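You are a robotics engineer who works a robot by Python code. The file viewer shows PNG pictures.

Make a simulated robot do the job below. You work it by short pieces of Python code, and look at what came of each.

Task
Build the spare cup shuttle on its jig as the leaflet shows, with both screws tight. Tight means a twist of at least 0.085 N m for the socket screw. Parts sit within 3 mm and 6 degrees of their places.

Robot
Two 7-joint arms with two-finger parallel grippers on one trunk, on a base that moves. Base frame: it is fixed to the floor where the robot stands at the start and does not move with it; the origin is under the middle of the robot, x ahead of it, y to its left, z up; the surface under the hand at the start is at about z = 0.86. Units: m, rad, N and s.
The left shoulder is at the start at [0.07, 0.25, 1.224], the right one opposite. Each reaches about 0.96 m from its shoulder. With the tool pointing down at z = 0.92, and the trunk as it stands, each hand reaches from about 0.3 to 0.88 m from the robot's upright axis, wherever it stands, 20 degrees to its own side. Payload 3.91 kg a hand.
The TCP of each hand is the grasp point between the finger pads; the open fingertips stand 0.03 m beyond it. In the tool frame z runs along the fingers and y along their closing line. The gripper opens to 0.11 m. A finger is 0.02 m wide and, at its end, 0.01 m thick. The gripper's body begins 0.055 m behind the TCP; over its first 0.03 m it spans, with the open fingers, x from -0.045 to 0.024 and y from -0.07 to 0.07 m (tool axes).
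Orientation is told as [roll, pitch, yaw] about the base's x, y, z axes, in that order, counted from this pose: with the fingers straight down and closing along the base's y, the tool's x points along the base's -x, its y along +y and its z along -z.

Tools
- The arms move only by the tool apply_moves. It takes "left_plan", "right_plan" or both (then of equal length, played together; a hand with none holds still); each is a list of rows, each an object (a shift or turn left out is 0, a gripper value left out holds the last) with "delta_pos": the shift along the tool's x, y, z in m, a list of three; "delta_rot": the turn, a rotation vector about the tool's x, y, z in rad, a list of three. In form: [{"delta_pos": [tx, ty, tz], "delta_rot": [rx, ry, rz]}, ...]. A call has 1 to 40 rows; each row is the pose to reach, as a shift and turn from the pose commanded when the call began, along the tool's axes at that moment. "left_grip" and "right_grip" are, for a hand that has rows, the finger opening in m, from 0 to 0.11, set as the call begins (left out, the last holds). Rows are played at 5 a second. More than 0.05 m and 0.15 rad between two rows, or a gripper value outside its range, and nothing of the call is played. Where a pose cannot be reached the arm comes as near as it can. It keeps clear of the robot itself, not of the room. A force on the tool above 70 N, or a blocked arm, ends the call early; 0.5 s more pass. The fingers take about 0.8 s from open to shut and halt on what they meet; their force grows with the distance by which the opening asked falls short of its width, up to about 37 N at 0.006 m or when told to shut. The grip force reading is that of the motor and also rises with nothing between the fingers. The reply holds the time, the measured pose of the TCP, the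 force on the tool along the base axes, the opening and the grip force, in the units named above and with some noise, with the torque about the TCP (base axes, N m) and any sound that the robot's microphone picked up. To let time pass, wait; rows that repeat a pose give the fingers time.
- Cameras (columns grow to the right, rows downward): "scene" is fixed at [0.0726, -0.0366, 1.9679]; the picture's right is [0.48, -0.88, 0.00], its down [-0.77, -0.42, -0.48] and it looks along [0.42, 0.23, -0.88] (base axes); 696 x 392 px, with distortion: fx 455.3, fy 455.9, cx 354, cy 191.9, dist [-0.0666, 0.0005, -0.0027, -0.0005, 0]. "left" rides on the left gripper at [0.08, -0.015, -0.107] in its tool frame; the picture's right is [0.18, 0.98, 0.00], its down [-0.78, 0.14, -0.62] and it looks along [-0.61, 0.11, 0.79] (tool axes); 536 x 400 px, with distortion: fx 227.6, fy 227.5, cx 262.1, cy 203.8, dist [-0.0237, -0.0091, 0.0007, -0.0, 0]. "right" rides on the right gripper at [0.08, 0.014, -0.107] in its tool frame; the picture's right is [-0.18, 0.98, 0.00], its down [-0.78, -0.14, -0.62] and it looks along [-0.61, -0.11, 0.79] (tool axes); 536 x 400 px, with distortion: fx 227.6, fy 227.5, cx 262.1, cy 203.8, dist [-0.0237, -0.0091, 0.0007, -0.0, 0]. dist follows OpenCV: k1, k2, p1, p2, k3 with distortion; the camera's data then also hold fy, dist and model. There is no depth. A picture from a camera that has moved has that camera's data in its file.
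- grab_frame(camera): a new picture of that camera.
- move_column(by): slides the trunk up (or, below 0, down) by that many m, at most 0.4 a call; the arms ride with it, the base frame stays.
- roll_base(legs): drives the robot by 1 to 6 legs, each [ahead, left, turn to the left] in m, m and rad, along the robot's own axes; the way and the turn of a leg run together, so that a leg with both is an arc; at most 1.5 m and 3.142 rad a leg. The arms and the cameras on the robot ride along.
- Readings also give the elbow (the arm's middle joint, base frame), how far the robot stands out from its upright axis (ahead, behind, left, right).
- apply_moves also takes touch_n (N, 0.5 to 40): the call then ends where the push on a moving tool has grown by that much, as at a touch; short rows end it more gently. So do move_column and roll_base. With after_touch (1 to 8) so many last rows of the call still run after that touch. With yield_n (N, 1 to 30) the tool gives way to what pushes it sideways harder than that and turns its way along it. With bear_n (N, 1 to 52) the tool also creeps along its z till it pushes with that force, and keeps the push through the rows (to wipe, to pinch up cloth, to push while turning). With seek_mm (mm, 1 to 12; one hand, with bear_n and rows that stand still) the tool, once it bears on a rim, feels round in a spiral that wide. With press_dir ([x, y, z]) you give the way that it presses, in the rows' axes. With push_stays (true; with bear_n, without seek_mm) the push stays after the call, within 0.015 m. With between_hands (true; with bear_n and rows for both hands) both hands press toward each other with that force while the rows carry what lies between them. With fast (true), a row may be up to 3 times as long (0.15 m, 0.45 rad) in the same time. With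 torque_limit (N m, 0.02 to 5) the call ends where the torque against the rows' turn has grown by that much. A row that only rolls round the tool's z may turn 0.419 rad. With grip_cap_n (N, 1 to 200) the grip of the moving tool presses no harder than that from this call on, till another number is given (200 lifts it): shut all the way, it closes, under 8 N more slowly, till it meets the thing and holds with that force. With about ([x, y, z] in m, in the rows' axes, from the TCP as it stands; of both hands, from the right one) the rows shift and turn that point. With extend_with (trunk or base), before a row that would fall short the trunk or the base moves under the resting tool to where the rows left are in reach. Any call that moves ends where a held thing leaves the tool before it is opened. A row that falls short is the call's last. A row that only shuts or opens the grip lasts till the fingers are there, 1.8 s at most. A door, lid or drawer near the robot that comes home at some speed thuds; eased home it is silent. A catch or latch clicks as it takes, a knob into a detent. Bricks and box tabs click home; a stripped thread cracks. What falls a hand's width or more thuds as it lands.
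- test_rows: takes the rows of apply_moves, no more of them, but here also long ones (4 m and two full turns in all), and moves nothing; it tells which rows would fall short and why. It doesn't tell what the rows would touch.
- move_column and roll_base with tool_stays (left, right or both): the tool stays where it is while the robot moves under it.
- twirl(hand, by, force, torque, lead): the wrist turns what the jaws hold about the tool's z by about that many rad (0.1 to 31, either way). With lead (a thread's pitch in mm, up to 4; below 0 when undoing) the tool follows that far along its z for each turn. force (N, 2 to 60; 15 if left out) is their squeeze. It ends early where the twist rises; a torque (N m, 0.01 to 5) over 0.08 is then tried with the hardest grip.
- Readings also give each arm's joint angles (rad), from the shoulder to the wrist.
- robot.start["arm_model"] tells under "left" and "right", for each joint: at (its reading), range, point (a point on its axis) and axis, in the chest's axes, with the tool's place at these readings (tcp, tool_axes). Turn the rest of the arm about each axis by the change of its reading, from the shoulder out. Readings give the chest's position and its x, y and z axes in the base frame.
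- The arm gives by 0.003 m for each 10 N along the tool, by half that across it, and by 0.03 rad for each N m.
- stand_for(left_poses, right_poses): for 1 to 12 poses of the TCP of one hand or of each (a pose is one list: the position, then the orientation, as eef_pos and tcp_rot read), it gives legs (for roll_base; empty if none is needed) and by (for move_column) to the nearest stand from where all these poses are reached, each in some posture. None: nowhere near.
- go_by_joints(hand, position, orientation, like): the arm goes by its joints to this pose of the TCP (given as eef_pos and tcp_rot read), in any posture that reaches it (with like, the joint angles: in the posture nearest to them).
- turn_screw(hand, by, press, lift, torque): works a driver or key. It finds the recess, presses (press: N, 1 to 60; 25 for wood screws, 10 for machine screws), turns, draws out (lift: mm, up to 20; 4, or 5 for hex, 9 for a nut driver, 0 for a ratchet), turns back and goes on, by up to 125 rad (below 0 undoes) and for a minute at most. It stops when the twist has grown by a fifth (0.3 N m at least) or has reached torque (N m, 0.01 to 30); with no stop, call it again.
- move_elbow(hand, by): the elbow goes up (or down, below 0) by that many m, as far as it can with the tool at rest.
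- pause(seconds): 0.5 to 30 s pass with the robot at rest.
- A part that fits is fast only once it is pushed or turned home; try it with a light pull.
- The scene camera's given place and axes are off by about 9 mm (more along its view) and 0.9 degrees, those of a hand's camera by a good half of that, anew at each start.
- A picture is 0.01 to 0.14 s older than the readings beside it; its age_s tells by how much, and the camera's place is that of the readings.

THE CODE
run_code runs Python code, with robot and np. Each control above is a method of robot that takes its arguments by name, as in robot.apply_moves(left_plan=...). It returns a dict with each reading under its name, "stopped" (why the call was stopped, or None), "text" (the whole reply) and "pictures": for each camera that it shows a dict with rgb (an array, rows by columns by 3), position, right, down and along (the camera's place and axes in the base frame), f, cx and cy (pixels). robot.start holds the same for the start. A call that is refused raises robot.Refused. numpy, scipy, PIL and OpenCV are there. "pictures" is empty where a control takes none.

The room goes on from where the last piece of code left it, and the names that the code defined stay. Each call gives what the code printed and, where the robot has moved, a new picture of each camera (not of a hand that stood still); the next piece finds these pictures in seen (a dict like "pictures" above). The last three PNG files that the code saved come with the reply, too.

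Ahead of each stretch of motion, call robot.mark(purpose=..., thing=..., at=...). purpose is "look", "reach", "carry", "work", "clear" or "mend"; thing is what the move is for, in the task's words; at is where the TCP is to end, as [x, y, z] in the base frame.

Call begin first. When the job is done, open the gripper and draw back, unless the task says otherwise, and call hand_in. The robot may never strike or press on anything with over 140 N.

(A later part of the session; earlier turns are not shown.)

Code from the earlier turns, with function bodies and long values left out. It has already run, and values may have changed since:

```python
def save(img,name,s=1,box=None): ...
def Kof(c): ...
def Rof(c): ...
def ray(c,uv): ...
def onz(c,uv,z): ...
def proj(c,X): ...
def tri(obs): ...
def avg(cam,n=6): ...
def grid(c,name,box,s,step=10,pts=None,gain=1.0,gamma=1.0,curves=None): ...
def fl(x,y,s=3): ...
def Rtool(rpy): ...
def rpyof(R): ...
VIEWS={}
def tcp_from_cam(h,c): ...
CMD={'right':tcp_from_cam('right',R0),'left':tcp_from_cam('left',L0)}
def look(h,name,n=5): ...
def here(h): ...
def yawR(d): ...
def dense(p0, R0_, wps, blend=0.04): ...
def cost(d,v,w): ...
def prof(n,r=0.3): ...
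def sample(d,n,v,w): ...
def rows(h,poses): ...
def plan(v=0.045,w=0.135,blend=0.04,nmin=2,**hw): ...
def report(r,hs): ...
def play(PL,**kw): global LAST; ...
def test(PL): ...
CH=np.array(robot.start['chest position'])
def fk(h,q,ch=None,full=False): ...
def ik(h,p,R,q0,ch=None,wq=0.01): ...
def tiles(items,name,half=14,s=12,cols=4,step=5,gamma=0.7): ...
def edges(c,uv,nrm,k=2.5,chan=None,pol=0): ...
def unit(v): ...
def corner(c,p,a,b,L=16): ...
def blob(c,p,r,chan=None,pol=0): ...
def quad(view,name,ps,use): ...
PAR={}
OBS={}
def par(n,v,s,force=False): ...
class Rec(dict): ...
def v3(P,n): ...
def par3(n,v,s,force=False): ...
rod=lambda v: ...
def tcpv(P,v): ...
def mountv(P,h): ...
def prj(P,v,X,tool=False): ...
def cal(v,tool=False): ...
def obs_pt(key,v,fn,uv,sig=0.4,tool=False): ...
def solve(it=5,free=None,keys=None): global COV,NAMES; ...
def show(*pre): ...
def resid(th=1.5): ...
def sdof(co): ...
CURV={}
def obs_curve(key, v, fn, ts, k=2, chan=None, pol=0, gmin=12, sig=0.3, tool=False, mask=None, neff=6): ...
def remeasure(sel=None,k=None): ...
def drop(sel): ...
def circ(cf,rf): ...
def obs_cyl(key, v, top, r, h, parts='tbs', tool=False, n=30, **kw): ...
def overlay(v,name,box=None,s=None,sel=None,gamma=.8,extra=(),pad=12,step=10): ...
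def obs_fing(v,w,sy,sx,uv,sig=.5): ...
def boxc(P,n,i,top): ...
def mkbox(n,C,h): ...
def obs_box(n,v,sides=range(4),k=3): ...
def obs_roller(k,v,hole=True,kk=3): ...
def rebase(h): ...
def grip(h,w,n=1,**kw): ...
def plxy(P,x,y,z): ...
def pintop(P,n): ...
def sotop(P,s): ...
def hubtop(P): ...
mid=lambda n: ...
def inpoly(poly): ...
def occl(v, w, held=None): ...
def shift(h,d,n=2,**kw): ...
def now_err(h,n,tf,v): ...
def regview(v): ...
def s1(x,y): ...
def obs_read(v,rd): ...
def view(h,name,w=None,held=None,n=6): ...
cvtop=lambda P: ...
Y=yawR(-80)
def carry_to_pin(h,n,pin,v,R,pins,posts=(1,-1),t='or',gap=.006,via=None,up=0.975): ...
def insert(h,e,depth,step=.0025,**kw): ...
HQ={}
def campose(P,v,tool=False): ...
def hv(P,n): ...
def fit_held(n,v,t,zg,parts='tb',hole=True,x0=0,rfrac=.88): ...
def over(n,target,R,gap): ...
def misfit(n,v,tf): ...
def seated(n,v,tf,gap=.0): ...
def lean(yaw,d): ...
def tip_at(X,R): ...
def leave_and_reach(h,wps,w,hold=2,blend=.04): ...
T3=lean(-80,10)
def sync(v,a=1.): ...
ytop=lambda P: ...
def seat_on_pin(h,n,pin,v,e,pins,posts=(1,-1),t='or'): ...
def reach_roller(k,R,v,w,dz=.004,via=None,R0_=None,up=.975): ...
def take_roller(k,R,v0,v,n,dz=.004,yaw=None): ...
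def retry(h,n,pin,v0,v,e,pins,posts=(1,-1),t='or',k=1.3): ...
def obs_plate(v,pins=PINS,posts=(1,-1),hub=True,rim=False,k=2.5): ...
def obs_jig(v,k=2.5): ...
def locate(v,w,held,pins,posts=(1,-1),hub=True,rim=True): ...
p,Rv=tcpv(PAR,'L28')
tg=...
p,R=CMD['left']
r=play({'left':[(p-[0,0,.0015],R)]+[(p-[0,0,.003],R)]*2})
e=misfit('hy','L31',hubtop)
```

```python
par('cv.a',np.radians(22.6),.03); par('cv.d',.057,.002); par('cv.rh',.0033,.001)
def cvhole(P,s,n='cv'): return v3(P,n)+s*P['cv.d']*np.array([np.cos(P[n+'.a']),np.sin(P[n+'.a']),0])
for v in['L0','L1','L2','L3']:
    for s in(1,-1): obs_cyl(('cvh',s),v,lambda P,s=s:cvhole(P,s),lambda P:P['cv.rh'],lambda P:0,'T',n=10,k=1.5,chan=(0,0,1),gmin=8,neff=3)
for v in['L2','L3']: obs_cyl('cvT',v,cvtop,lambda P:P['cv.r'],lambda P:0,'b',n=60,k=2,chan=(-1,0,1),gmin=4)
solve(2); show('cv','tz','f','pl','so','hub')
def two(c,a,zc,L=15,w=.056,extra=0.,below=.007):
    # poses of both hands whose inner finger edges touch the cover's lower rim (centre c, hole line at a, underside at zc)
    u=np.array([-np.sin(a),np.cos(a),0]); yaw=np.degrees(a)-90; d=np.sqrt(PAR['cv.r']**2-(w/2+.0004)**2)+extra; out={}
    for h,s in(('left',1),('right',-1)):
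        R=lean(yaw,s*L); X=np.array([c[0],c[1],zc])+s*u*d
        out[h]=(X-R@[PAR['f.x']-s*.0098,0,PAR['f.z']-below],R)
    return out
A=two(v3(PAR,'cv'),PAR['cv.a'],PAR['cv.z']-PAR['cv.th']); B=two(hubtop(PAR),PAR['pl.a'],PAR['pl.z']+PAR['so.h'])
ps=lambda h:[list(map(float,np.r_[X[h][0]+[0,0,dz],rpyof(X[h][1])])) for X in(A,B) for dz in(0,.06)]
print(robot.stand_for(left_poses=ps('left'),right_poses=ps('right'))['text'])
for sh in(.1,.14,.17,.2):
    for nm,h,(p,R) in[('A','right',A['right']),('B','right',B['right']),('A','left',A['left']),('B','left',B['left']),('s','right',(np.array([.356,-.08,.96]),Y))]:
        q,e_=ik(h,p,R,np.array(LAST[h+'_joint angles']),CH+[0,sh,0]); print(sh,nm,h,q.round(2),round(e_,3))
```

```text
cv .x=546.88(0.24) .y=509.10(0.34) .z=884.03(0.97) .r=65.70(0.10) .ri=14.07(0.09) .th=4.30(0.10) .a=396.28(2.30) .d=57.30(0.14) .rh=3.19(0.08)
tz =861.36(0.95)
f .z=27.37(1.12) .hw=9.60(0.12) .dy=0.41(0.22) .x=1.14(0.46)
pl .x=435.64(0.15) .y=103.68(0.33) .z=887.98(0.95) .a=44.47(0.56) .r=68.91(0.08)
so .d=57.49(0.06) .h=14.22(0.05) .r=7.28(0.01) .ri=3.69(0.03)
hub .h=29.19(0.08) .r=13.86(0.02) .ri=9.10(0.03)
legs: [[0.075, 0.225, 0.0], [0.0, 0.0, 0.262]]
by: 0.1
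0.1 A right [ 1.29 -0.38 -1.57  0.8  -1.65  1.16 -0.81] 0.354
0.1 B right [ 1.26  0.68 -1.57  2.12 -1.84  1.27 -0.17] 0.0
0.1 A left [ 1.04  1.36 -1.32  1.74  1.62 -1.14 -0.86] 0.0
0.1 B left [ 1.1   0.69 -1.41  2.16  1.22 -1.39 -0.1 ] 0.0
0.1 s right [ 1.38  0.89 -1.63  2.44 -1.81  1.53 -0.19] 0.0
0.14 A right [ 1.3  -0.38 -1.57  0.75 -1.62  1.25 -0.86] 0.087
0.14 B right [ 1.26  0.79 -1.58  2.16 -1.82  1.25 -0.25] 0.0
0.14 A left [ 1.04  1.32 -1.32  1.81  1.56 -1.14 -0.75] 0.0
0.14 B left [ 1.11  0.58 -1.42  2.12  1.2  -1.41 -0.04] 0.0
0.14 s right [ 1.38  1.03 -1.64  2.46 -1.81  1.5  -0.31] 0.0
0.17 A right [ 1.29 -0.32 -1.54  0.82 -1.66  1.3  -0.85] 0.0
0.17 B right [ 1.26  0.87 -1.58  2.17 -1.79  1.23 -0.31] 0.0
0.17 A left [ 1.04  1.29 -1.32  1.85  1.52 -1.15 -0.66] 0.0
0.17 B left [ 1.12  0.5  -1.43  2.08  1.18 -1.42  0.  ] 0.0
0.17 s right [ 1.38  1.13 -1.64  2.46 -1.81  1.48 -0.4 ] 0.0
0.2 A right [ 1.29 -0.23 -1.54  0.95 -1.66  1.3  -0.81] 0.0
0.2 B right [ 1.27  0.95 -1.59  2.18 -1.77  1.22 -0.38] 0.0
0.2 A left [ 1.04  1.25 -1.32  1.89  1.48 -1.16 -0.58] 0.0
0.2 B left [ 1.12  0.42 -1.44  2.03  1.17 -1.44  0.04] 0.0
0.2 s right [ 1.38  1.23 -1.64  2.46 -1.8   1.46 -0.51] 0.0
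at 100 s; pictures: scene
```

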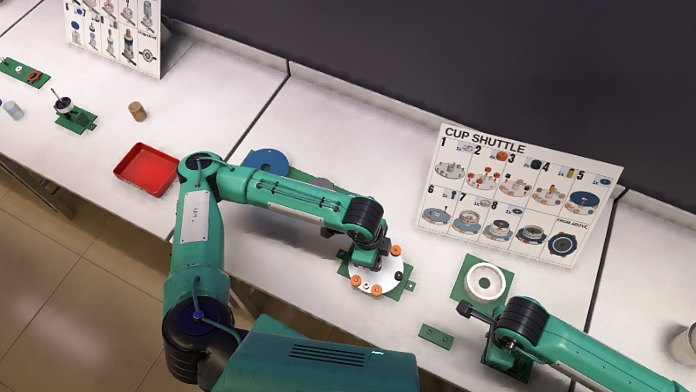

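```python
A=two(v3(PAR,'cv'),PAR['cv.a'],PAR['cv.z']-PAR['cv.th'],extra=.008); print(A)
robot.mark(purpose='clear',thing='yellow cell',at=[A['left'][0][0],A['left'][0][1]-.2,1.0])
p,R=CMD['left']; pl=p+[0,.0005,.004]
hold={'left':[(pl,R)]*2,'right':[CMD['right']]*2}
sv=CMD['left']; CMD['left']=(pl,R)
PL=plan(left=[(pl+[0,0,.055],R),([A['left'][0][0],A['left'][0][1]-.2,.99],A['left'][1])],right=[([.45,.07,1.0],A['right'][1])],blend=.035)
CMD['left']=sv
PL={h:hold[h]+PL[h] for h in PL}
if 'every row' in test(PL)['text']:
    play(PL,left_grip=.056,right_grip=.056)
    view('right','R9'); locate('R9',.056,None,[])
    robot.mark(purpose='reach',thing='blue cover',at=A['left'][0].tolist())
    r=robot.roll_base(legs=[[0,0.2,0]]); LAST=r
    for h in CMD: CMD[h]=(CMD[h][0]+[0,.2,0],CMD[h][1])
    report(r,['left','right']); print(r['text'])
    save(R9['rgb'],'a.png',2.5,(60,0,476,270))
```

```text
{'left': (array([0.5157, 0.5837, 0.8972]), array([[-0.3728,  0.9225,  0.0999],
       [ 0.8911,  0.386 , -0.2388],
       [-0.2588,  0.    , -0.9659]])), 'right': (array([0.5789, 0.4325, 0.8966]), array([[-0.3728,  0.9225, -0.0999],
       [ 0.8911,  0.386 ,  0.2388],
       [ 0.2588,  0.    , -0.9659]]))}
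[13, 13] every row is in reach
left t 103.2 cam-tcp [0.5129 0.385  0.989 ] [ -0.   -14.86 -67.38] | read [0.5151, 0.3854, 0.9898] | -cmd mm [-2.8  1.3 -1. ] 
   F [0.1, 0.3, -0.4] M [0.01, -0.01, -0.01] w 0.0563 gf 0.0 q [1.119, 1.309, -1.178, 1.967, 1.583, -1.349, -0.555]
right t 103.2 cam-tcp [0.4499 0.0691 0.9998] [ -0.21  14.93 -67.45] | read [0.4491, 0.0692, 0.9981] | -cmd mm [-0.1 -0.9 -0.2] 
   F [0.2, 0.4, -0.3] M [-0.01, 0.0, 0.0] w 0.0563 gf 0.1 q [1.393, 0.295, -1.489, 1.899, -1.628, 1.41, -0.377]
left t 105.5 cam-tcp [0.5141 0.5858 0.9897] [ -0.02 -14.84 -67.4 ] | read [0.5154, 0.5843, 0.9901] | -cmd mm [-1.6  2.1 -0.3] 
   F [0.4, 0.0, -0.5] M [0.04, -0.02, -0.01] w 0.0563 gf 0.0 q [1.121, 1.307, -1.178, 1.969, 1.583, -1.351, -0.552]
right t 105.5 cam-tcp [0.4502 0.2703 0.9995] [ -0.12  15.08 -67.44] | read [0.4499, 0.2699, 0.9979] | -cmd mm [ 0.2  0.3 -0.5] 
   F [0.5, 0.1, -0.8] M [0.04, 0.0, 0.0] w 0.0563 gf 0.0 q [1.393, 0.295, -1.489, 1.899, -1.628, 1.412, -0.377]
time_s: 105.5
left_eef_pos: [0.5154, 0.5843, 0.9901]
left_tcp_rot: [0.0, -0.26, -1.176]
left_force: [0.4, 0.0, -0.5]
left_moment: [0.04, -0.02, -0.01]
left_grip_width: 0.0563
left_grasp_force: 0.0
left_joint angles: [1.121, 1.307, -1.178, 1.969, 1.583, -1.351, -0.552]
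left_elbow: [0.1825, 0.8321, 1.1793]
right_eef_pos: [0.4499, 0.2699, 0.9979]
right_tcp_rot: [-0.003, 0.261, -1.178]
right_force: [0.5, 0.1, -0.8]
right_moment: [0.04, 0.0, 0.0]
right_grip_width: 0.0563
right_grasp_force: 0.0
right_joint angles: [1.393, 0.295, -1.489, 1.899, -1.628, 1.412, -0.377]
right_elbow: [0.4544, -0.1437, 1.1561]
trunk travel left (down, up): [-0.659, 0.281]
robot x, y, heading: [0.0015, 0.2016, -0.001]
stands out: [0.57, 0.29, 0.71, 0.408]
chest position: [0.0042, 0.2016, 1.2235]
chest axes: [[1.0, -0.0001, -0.0035], [0.0001, 1.0, -0.0012], [0.0035, 0.0012, 1.0]]
at 105 s; pictures: scene, right, left, a.png
```

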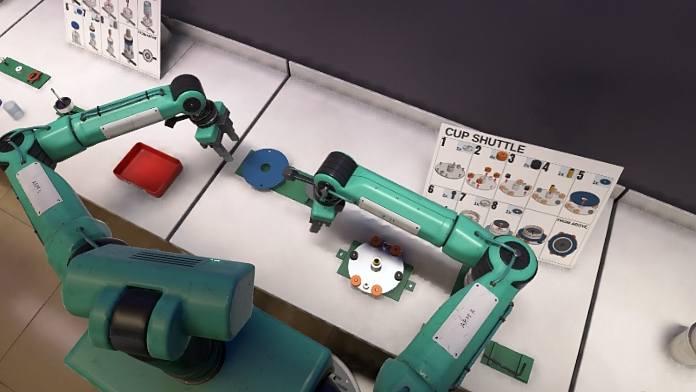

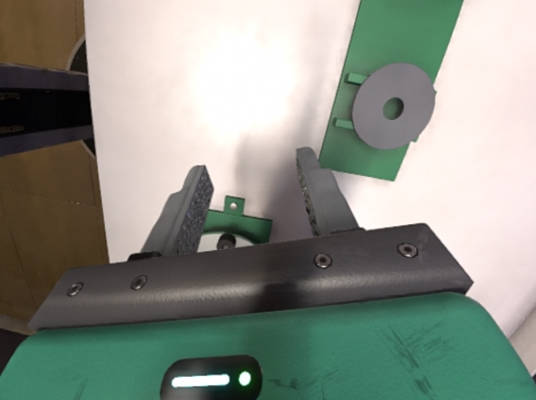

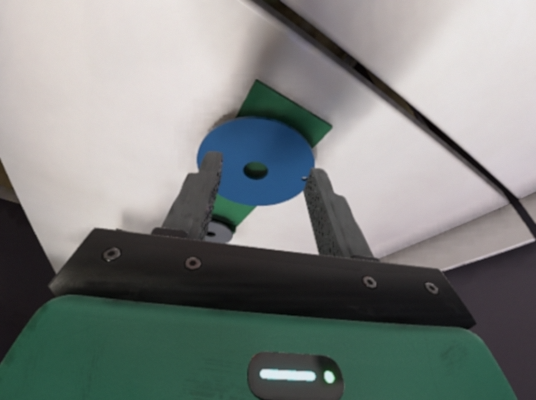

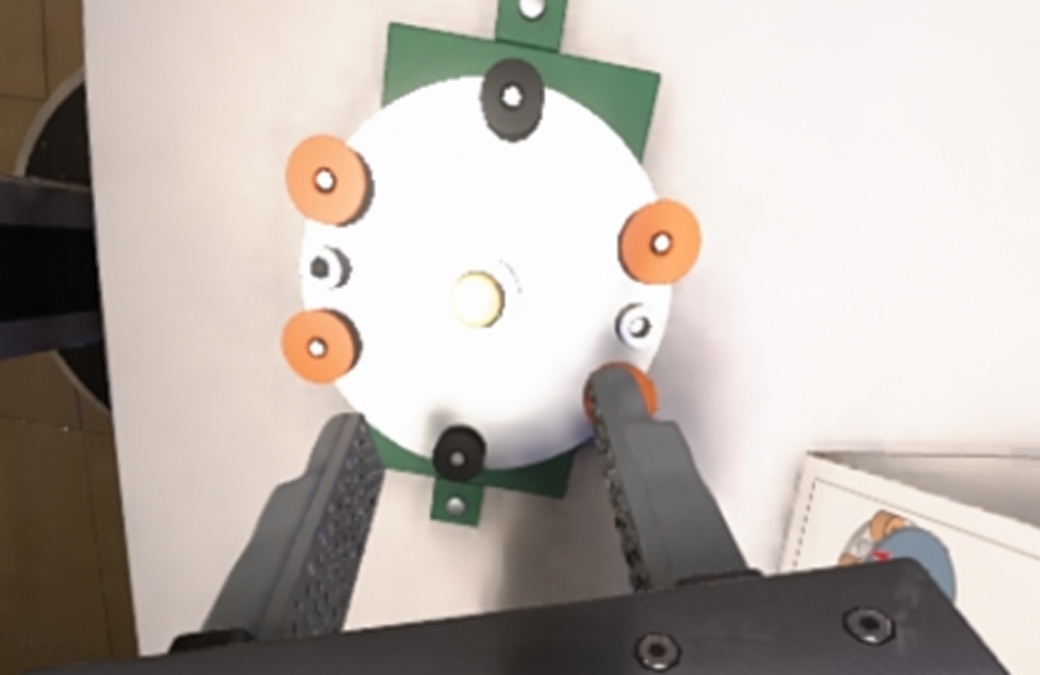

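```python
EPOCH=1; par3('odo1',[0,0,0],[.004,.004,.008])
_rv=regview
def regview(v):
    if 'ep' not in VIEWS[v]: VIEWS[v]['ep']=EPOCH if 'tcp' not in VIEWS[v] else 0
    _rv(v)
def odo(P,ep):
    if not ep: return np.zeros(3),np.eye(3)
    Q=rod([0,0,P[f'odo{ep}.z']]); c=np.array([0,.2,0]); return c-Q@c+[P[f'odo{ep}.x'],P[f'odo{ep}.y'],0],Q
def tcpraw(P,v):
    regview(v); p,R=VIEWS[v]['tcp']; return p+v3(P,v+'.t'),rod(v3(P,v+'.r'))@R
def tcpv(P,v):
    p,R=tcpraw(P,v); t,Q=odo(P,VIEWS[v]['ep']); return t+Q@p,Q@R
def obs_read(v,rd):
    regview(v); h=VIEWS[v]['hand']; rd=np.array(rd)
    OBS[(v,'read')]=lambda P:(tcpraw(P,v)[0]+v3(P,h+'.rb')-rd)/.0006
drop(lambda k:k[0]=='R9' and (k[1][0] in('hub','hubi','plrim') or isinstance(k[1][0],tuple)))
view('left','L32'); view('right','R10')
def obs_cover(v,n='cv',k=3,holes=True):
    top=lambda P:v3(P,n)
    obs_cyl(n,v,top,lambda P:P['cv.r'],lambda P:P['cv.th'],'tb',k=k,gmin=12)
    obs_cyl(n+'i',v,top,lambda P:P['cv.ri'],lambda P:0,'T',k=min(k,2.5),chan=(0,0,1),gmin=8)
    if holes:
        for s in(1,-1): obs_cyl((n+'h',s),v,lambda P,s=s:cvhole(P,s,n),lambda P:P['cv.rh'],lambda P:0,'T',n=10,k=1.5,gmin=8,neff=3)
obs_box('lm','L32'); obs_box('lm','R10'); obs_jig('R10'); obs_cover('L32',holes=False)
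X,_=tri([(cal('S0'),(319.0,188.7)),(cal('R0'),fl(172,1090)),(cal('R10'),(393,108))]); print(X,_)
par3('gp',X,.004); par('gp.r',.038,.003); par('gp.ri',.0095,.002); par('gp.th',.003,.002)
def obs_pad(v,n='gp',k=3):
    obs_cyl(n,v,lambda P:v3(P,n),lambda P:P['gp.r'],lambda P:P['gp.th'],'tb',k=k,gmin=12)
    obs_cyl(n+'i',v,lambda P:v3(P,n),lambda P:P['gp.ri'],lambda P:0,'T',k=min(k,2),gmin=12)
for v in['R0','R10']: obs_pad(v)
solve(3); remeasure(lambda k:k[0] in('L32','R10') or k[1][0] in('gp','gpi'),k=1.5); solve(2); show('odo1','cv','gp','f','tz')
for v in['L32','R10']: print(v,(tcpv(PAR,v)[0]-CMD[VIEWS[v]['hand']][0])*1e3); sync(v,.8)
overlay('R10','a.png',(300,30,460,200)); overlay('L32','b.png',(170,60,350,250))
A=two(v3(PAR,'cv'),PAR['cv.a'],PAR['cv.z']-PAR['cv.th'],extra=.007)
PL=plan(left=[(A['left'][0]+[0,0,.02],A['left'][1])],right=[(A['right'][0]+[-.004,-.012,.085],A['right'][1]),(A['right'][0]+[0,0,.02],A['right'][1])],blend=.05)
test(PL)
```

```text
[0.5605 0.3407 0.884 ] [array([ 0.1, -0.1]), array([0.1, 0.2]), array([-0.7, -0. ])]
odo1 .x=0.23(0.59) .y=-0.51(1.02) .z=0.85(1.75)
cv .x=546.89(0.23) .y=508.91(0.33) .z=883.80(0.76) .r=65.73(0.09) .ri=14.05(0.08) .th=4.29(0.09) .a=396.49(2.27) .d=57.31(0.14) .rh=3.20(0.08)
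gp .x=560.56(0.28) .y=340.73(0.41) .z=883.95(0.91) .r=37.57(0.14) .ri=9.50(0.11) .th=0.77(0.51)
f .z=27.70(0.96) .hw=9.60(0.12) .dy=0.40(0.22) .x=0.96(0.45)
tz =861.06(0.75)
L32 [-1.233   1.789  -0.1977]
R10 [ 0.0944  0.5007 -1.6617]
[8, 8] every row is in reach
at 105 s; pictures: scene, a.png, b.png
```

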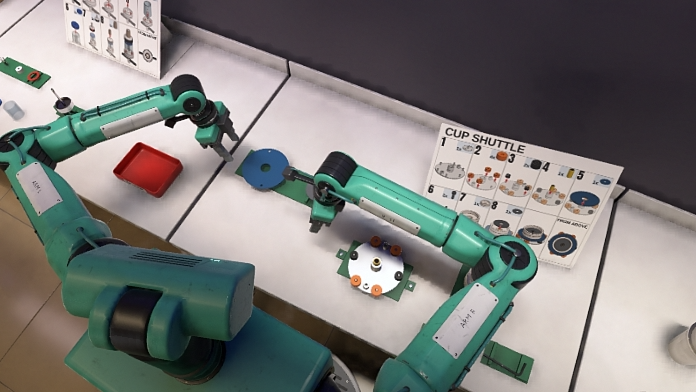

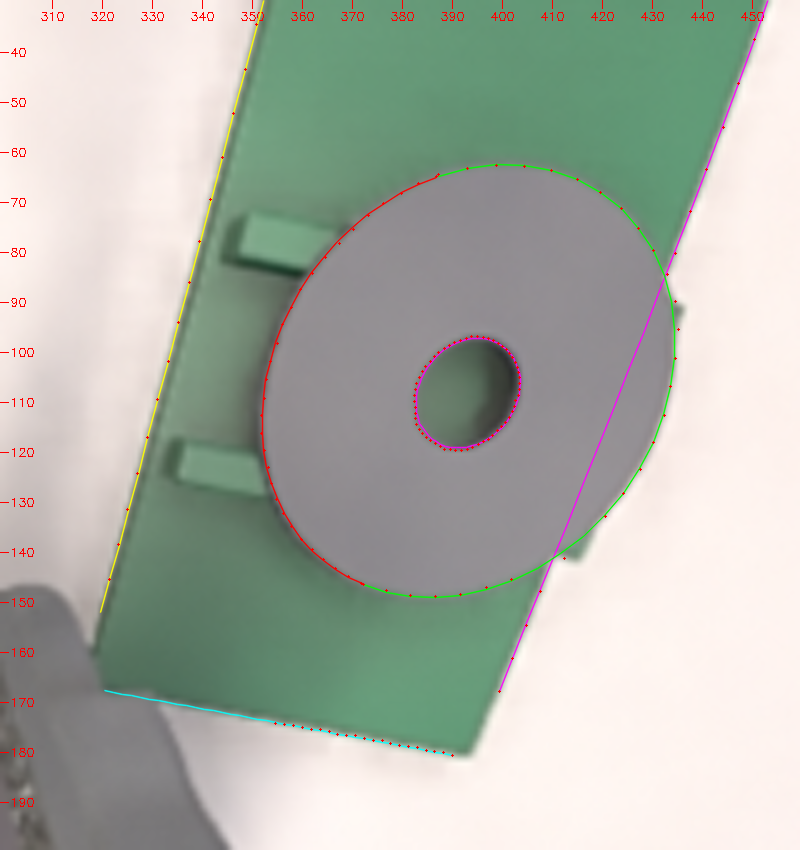

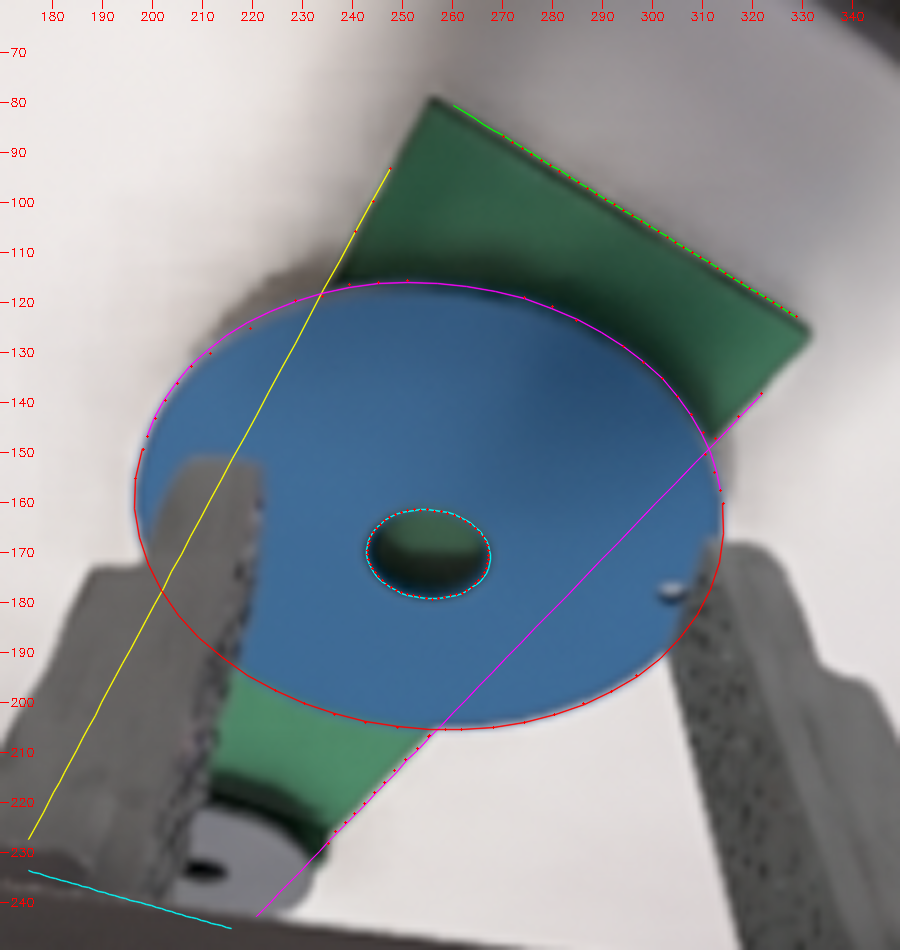

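```python
robot.mark(purpose='reach',thing='blue cover',at=A['right'][0].tolist())
u=np.array([-np.sin(PAR['cv.a']),np.cos(PAR['cv.a']),0])
A=two(v3(PAR,'cv'),PAR['cv.a'],PAR['cv.z']-PAR['cv.th'],extra=.006)
PL=plan(left=[(A['left'][0]+u*.005+[0,0,.03],A['left'][1]),A['left']],right=[(A['right'][0]+[-.004,-.012,.085],A['right'][1]),(A['right'][0]-u*.005+[0,0,.03],A['right'][1]),A['right']],blend=.05,v=.032)
if 'every row' in test(PL)['text']:
    play(PL)
    view('left','L33'); view('right','R11')
    for v in['L33','R11']: obs_box('lm',v); obs_cover(v)
    obs_pad('R11'); solve(3); remeasure(lambda k:k[0] in('L33','R11'),k=1.5); solve(2); show('odo1','cv','gp')
    for v in['L33','R11']: print(v,(tcpv(PAR,v)[0]-CMD[VIEWS[v]['hand']][0])*1e3)
    overlay('R11','a.png',(100,0,420,260)); overlay('L33','b.png',(140,110,400,260))
```

```text
[13, 13] every row is in reach
left t 109.2 cam-tcp [0.5153 0.5826 0.898 ] [ -0.08 -14.92 -67.43] | read [0.5164, 0.581, 0.8973] | -cmd mm [-1.   0.7  0.7] 
   F [0.5, 0.1, 0.3] M [0.03, 0.01, -0.01] w 0.0563 gf 0.1 q [0.977, 1.257, -1.239, 1.906, 1.464, -1.185, -0.574]
right t 109.2 cam-tcp [0.5787 0.4354 0.8979] [ -0.25  15.04 -67.35] | read [0.5783, 0.4329, 0.8975] | -cmd mm [0.5 1.2 1.2] 
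   F [0.3, 0.8, 3.8] M [-0.04, 0.12, 0.02] w 0.0563 gf 0.1 q [1.299, -0.201, -1.552, 0.995, -1.646, 1.302, -0.794]
odo1 .x=0.23(0.48) .y=-0.07(0.81) .z=0.19(1.38)
cv .x=546.84(0.22) .y=508.82(0.33) .z=883.34(0.69) .r=65.83(0.08) .ri=14.17(0.05) .th=4.33(0.09) .a=396.42(1.62) .d=57.38(0.10) .rh=3.32(0.05)
gp .x=560.58(0.28) .y=340.72(0.40) .z=883.38(0.84) .r=37.58(0.14) .ri=9.50(0.11) .th=0.77(0.51)
L33 [0.3825 0.095  0.5215]
R11 [-0.1766  0.99    0.1782]
at 109 s; pictures: scene, right, left, a.png, b.png
```

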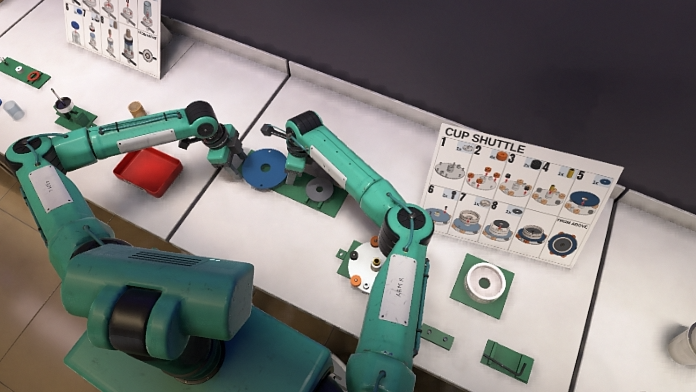

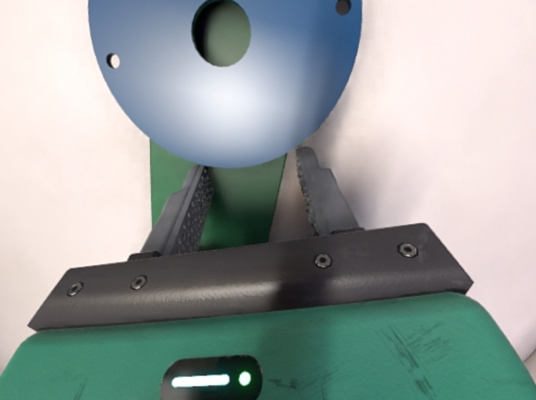

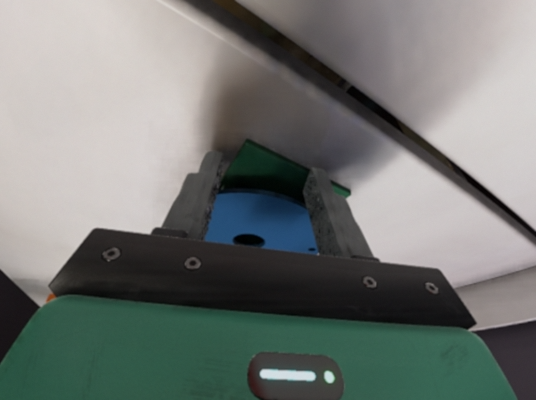

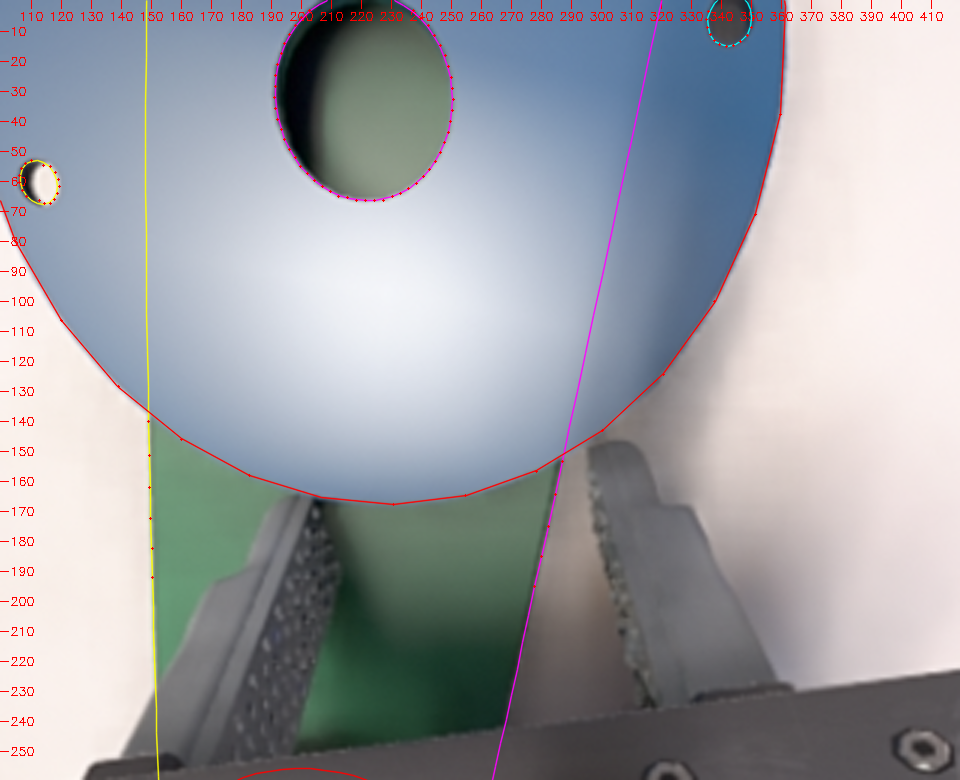

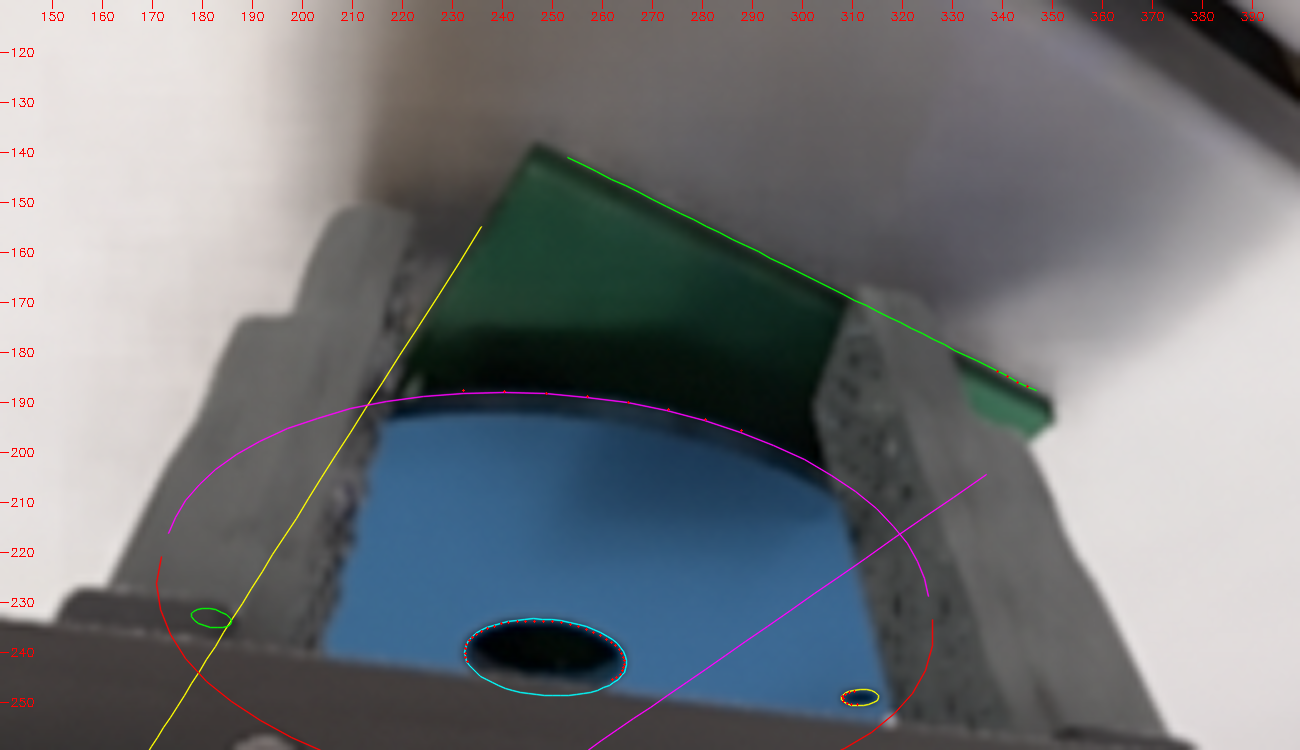

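```python
CMD['right']=(CMD['right'][0]+[0,.0006,-.0008],CMD['right'][1]); CMD['left']=(CMD['left'][0]+[.0003,0,.0004],CMD['left'][1])
def twoA(extra): return two(v3(PAR,'cv'),PAR['cv.a'],PAR['cv.z']-PAR['cv.th'],extra=extra,below=.0045)
seq=[twoA(x) for x in(.0045,.002,.0005,-.0005,-.0005)]
r=play({h:[s[h] for s in seq] for h in('left','right')})
def cover_now(n,vl,vr,c0,a0,plate=False):
    par3(n,c0,.003,True); par(n+'.a',a0,.03,True)
    view('left',vl); view('right',vr)
    for v in(vl,vr):
        if not plate: obs_box('lm',v)
        obs_cover(v,n)
    for k in(2,1.5): solve(2); remeasure(lambda a:a[0] in(vl,vr),k=k)
    solve(1); show(n)
    for v in(vl,vr): print(v,'tcp-cmd',(tcpv(PAR,v)[0]-CMD[VIEWS[v]['hand']][0])*1e3)
    overlay(vr,'a.png',(80,0,400,220))
cover_now('c1','L34','R12',v3(PAR,'cv'),PAR['cv.a'])
```

```text
left t 110.4 cam-tcp [0.5177 0.5756 0.8996] [ -0.15 -14.87 -67.41] | read [0.5179, 0.5748, 0.8994] | -cmd mm [-0.8 -1.   0. ] 
   F [0.6, 0.3, -0.2] M [-0.01, -0.03, 0.0] w 0.0563 gf 0.2 q [0.981, 1.246, -1.237, 1.913, 1.456, -1.19, -0.557]
right t 110.4 cam-tcp [0.5772 0.4383 0.9002] [ -0.1   14.86 -67.35] | read [0.5749, 0.4363, 0.8985] | -cmd mm [ 1.2 -0.9  1.2] 
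   F [-0.4, -0.9, 0.2] M [0.01, 0.0, -0.05] w 0.0563 gf 0.1 q [1.302, -0.204, -1.553, 0.998, -1.649, 1.302, -0.784]
c1 .x=546.73(0.27) .y=506.86(0.53) .z=883.68(0.65) .a=397.36(2.65)
L34 tcp-cmd [-0.7576 -0.8519 -0.4979]
R12 tcp-cmd [-0.1719 -1.1886 -0.0588]
at 110 s; pictures: scene, right, left, a.png
```

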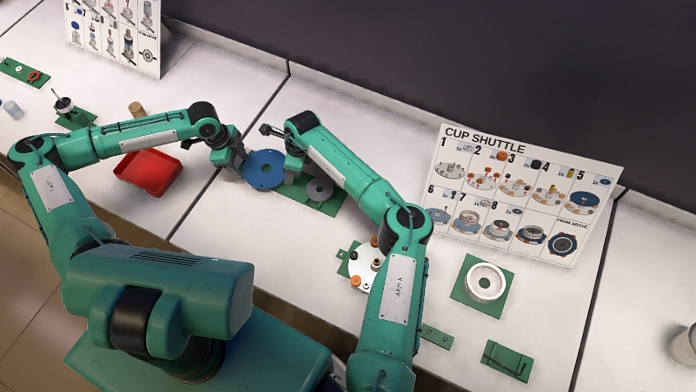

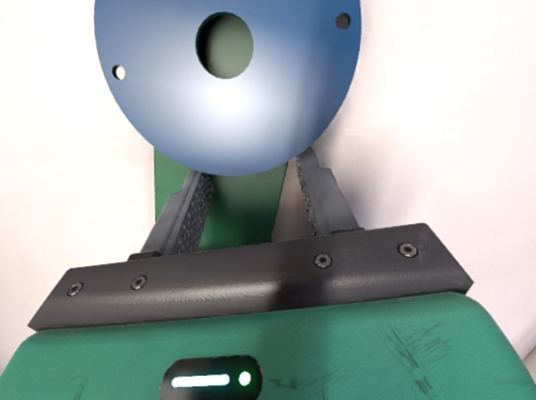

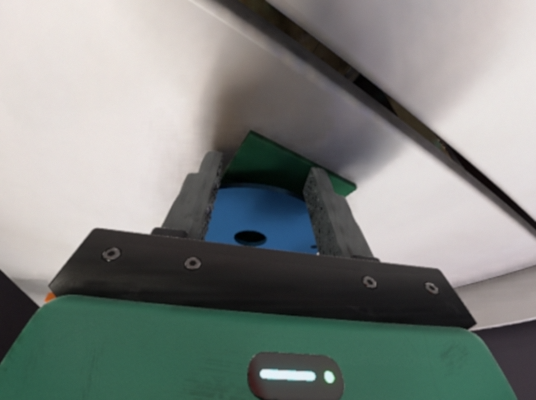

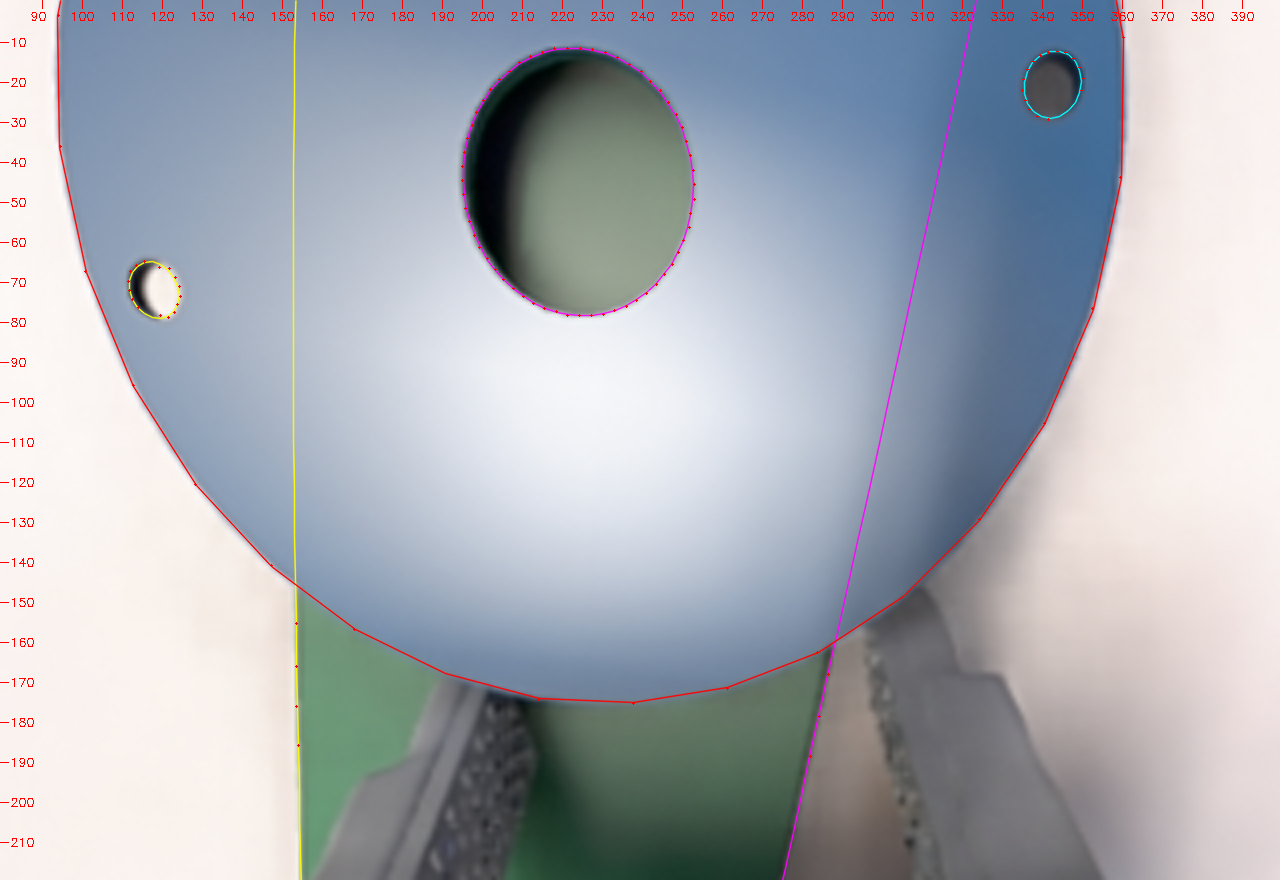

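```python
mid_r=lambda:[float(x) for x in ((CMD['left'][0]-CMD['right'][0])/2)@CMD['right'][1]]
r=play({h:[CMD[h]]*4 for h in('left','right')},bear_n=9,between_hands=True,about=mid_r())
print(r['text'][-700:])
cover_now('c2','L35','R13',v3(PAR,'c1'),PAR['c1.a'])
```

```text
left t 111.4 cam-tcp [0.5195 0.5761 0.8983] [ -0.02 -14.27 -67.31] | read [0.5196, 0.5742, 0.8989] | -cmd mm [ 1.1 -0.5 -1.3] 
   F [-2.9, 8.0, -0.9] M [0.17, 0.02, -0.01] w 0.0565 gf 1.5 q [0.983, 1.241, -1.237, 1.909, 1.449, -1.201, -0.55]
right t 111.4 cam-tcp [0.5767 0.4402 0.8984] [ -0.2   14.52 -67.38] | read [0.5762, 0.4374, 0.8986] | -cmd mm [ 0.7  0.9 -0.6] 
   F [2.7, -7.6, 1.4] M [-0.17, -0.01, 0.06] w 0.057 gf 1.5 q [1.304, -0.211, -1.555, 0.991, -1.651, 1.306, -0.785]
, 0.4374, 0.8986]
right_tcp_rot: [-0.006, 0.253, -1.18]
right_force: [2.7, -7.6, 1.4]
right_mean force: [1.91, -6.9, 1.0]
right_moment: [-0.17, -0.01, 0.06]
right_grip_width: 0.057
right_grasp_force: 1.5
right_joint angles: [1.304, -0.211, -1.555, 0.991, -1.651, 1.306, -0.785]
right_elbow: [0.4448, 0.0549, 1.1222]
left joints allow a turn about the tool's z of: [2.443, -3.491]
right joints allow a turn about the tool's z of: [3.84, -2.094]
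trunk travel left (down, up): [-0.659, 0.281]
robot x, y, heading: [0.0014, 0.2015, -0.001]
stands out: [0.65, 0.29, 0.703, 0.318]
chest position: [0.0039, 0.2037, 1.2227]
chest axes: [[1.0, -0.0001, -0.0037], [0.0001, 1.0, -0.0025], [0.0037, 0.0025, 1.0]]
c2 .x=547.63(0.27) .y=507.58(0.54) .z=883.64(0.62) .a=394.58(2.54)
L35 tcp-cmd [ 0.5404 -0.9049 -0.9061]
R13 tcp-cmd [ 0.3634  0.1749 -0.6807]
at 111 s; pictures: scene, a.png
```

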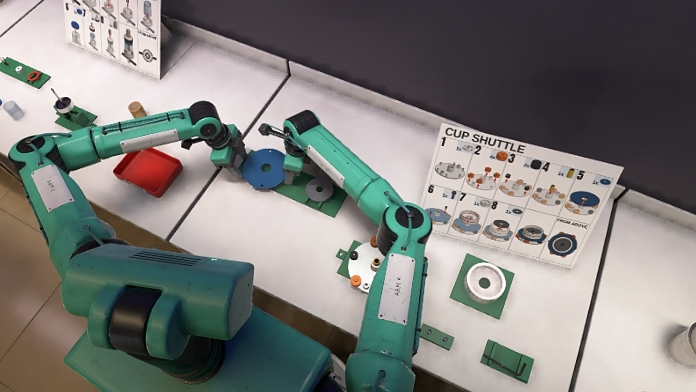

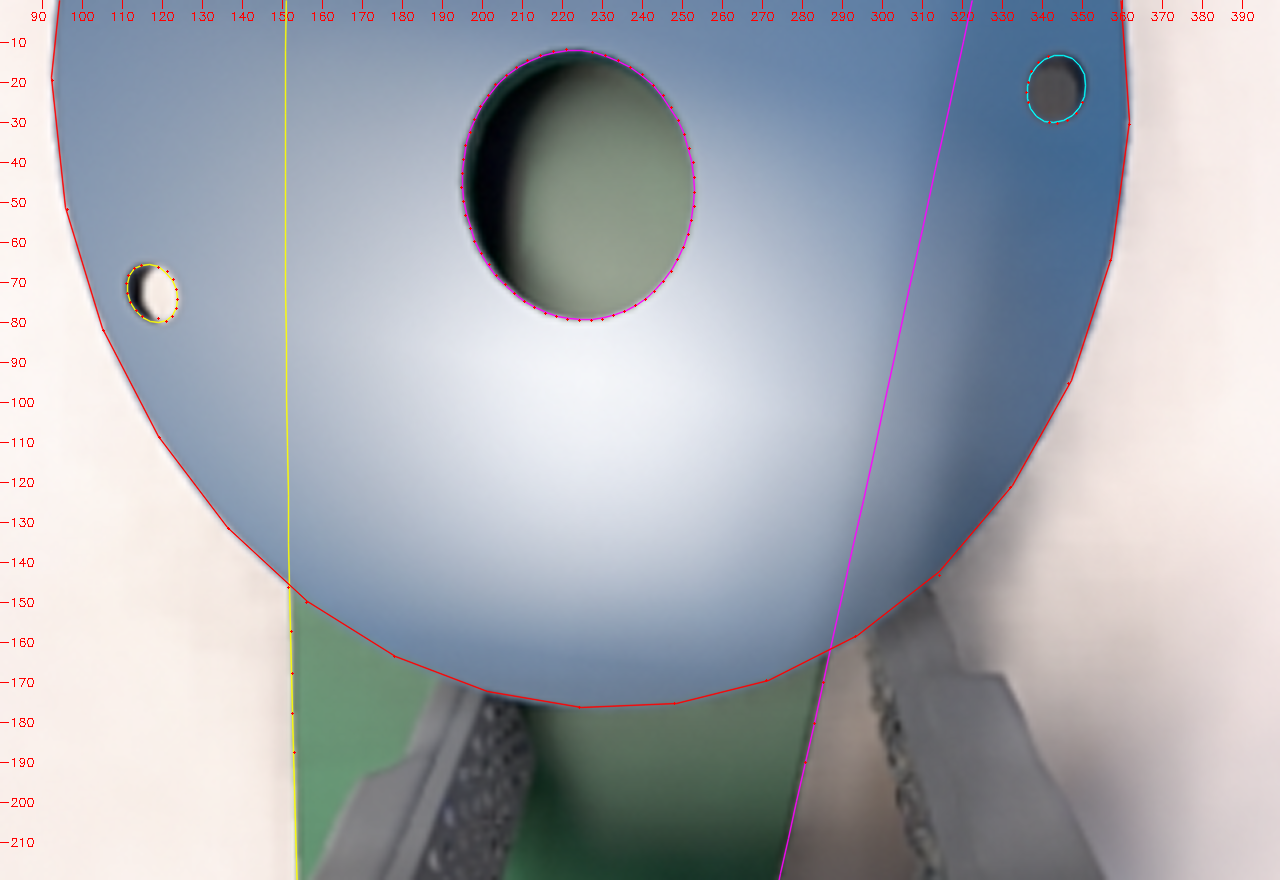

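```python
def both(steps,bear=9,ctr=None,**kw):
    # steps: (shift of the cover's middle, turn about the vertical), both counted from now
    global LAST
    c=(CMD['left'][0]+CMD['right'][0])/2 if ctr is None else np.array(ctr)
    pl={h+'_plan':[{'delta_pos':[float(x) for x in np.array(d)@CMD[h][1]],'delta_rot':[float(x) for x in np.array([0,0,a])@CMD[h][1]]} for d,a in steps] for h in('left','right')}
    r=robot.apply_moves(**pl,bear_n=bear,between_hands=True,about=[float(x) for x in (c-CMD['right'][0])@CMD['right'][1]],**kw); LAST=r
    d,a=steps[-1]; Q=rod([0,0,a])
    for h in('left','right'): CMD[h]=(c+np.array(d)+Q@(CMD[h][0]-c),Q@CMD[h][1])
    report(r,['left','right']); return r
B=two(hubtop(PAR),PAR['pl.a'],PAR['pl.z']+PAR['so.h'],below=.0045)
robot.mark(purpose='carry',thing='blue cover',at=B['right'][0].tolist())
r=both([([0,0,.02*t],-.02*t) for t in prof(5)])
cover_now('c3','L36','R14',v3(PAR,'c2')+[0,0,.02],PAR['c2.a']-.02)
```

```text
left t 112.9 cam-tcp [0.5196 0.5773 0.9173] [ -0.11 -14.38 -68.31] | read [0.5212, 0.5759, 0.9179] | -cmd mm [-0.2  0.1 -2.3] 
   F [-3.4, 8.3, -0.7] M [0.18, 0.04, 0.03] w 0.0566 gf 0.9 q [1.007, 1.25, -1.218, 1.92, 1.477, -1.239, -0.569]
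right t 112.9 cam-tcp [0.5759 0.4395 0.9184] [  0.05  14.34 -68.45] | read [0.5749, 0.4378, 0.9172] | -cmd mm [ 1.4  0.8 -0.6] 
   F [2.7, -7.0, -0.5] M [-0.17, -0.08, 0.01] w 0.057 gf 1.3 q [1.33, -0.201, -1.545, 1.028, -1.646, 1.321, -0.738]
c3 .x=547.68(0.27) .y=508.31(0.53) .z=902.86(0.60) .a=375.23(2.29)
L36 tcp-cmd [ 0.3147 -0.3131 -1.7752]
R14 tcp-cmd [ 0.4139  0.9466 -1.0271]
at 113 s; pictures: scene, right, left, a.png
```

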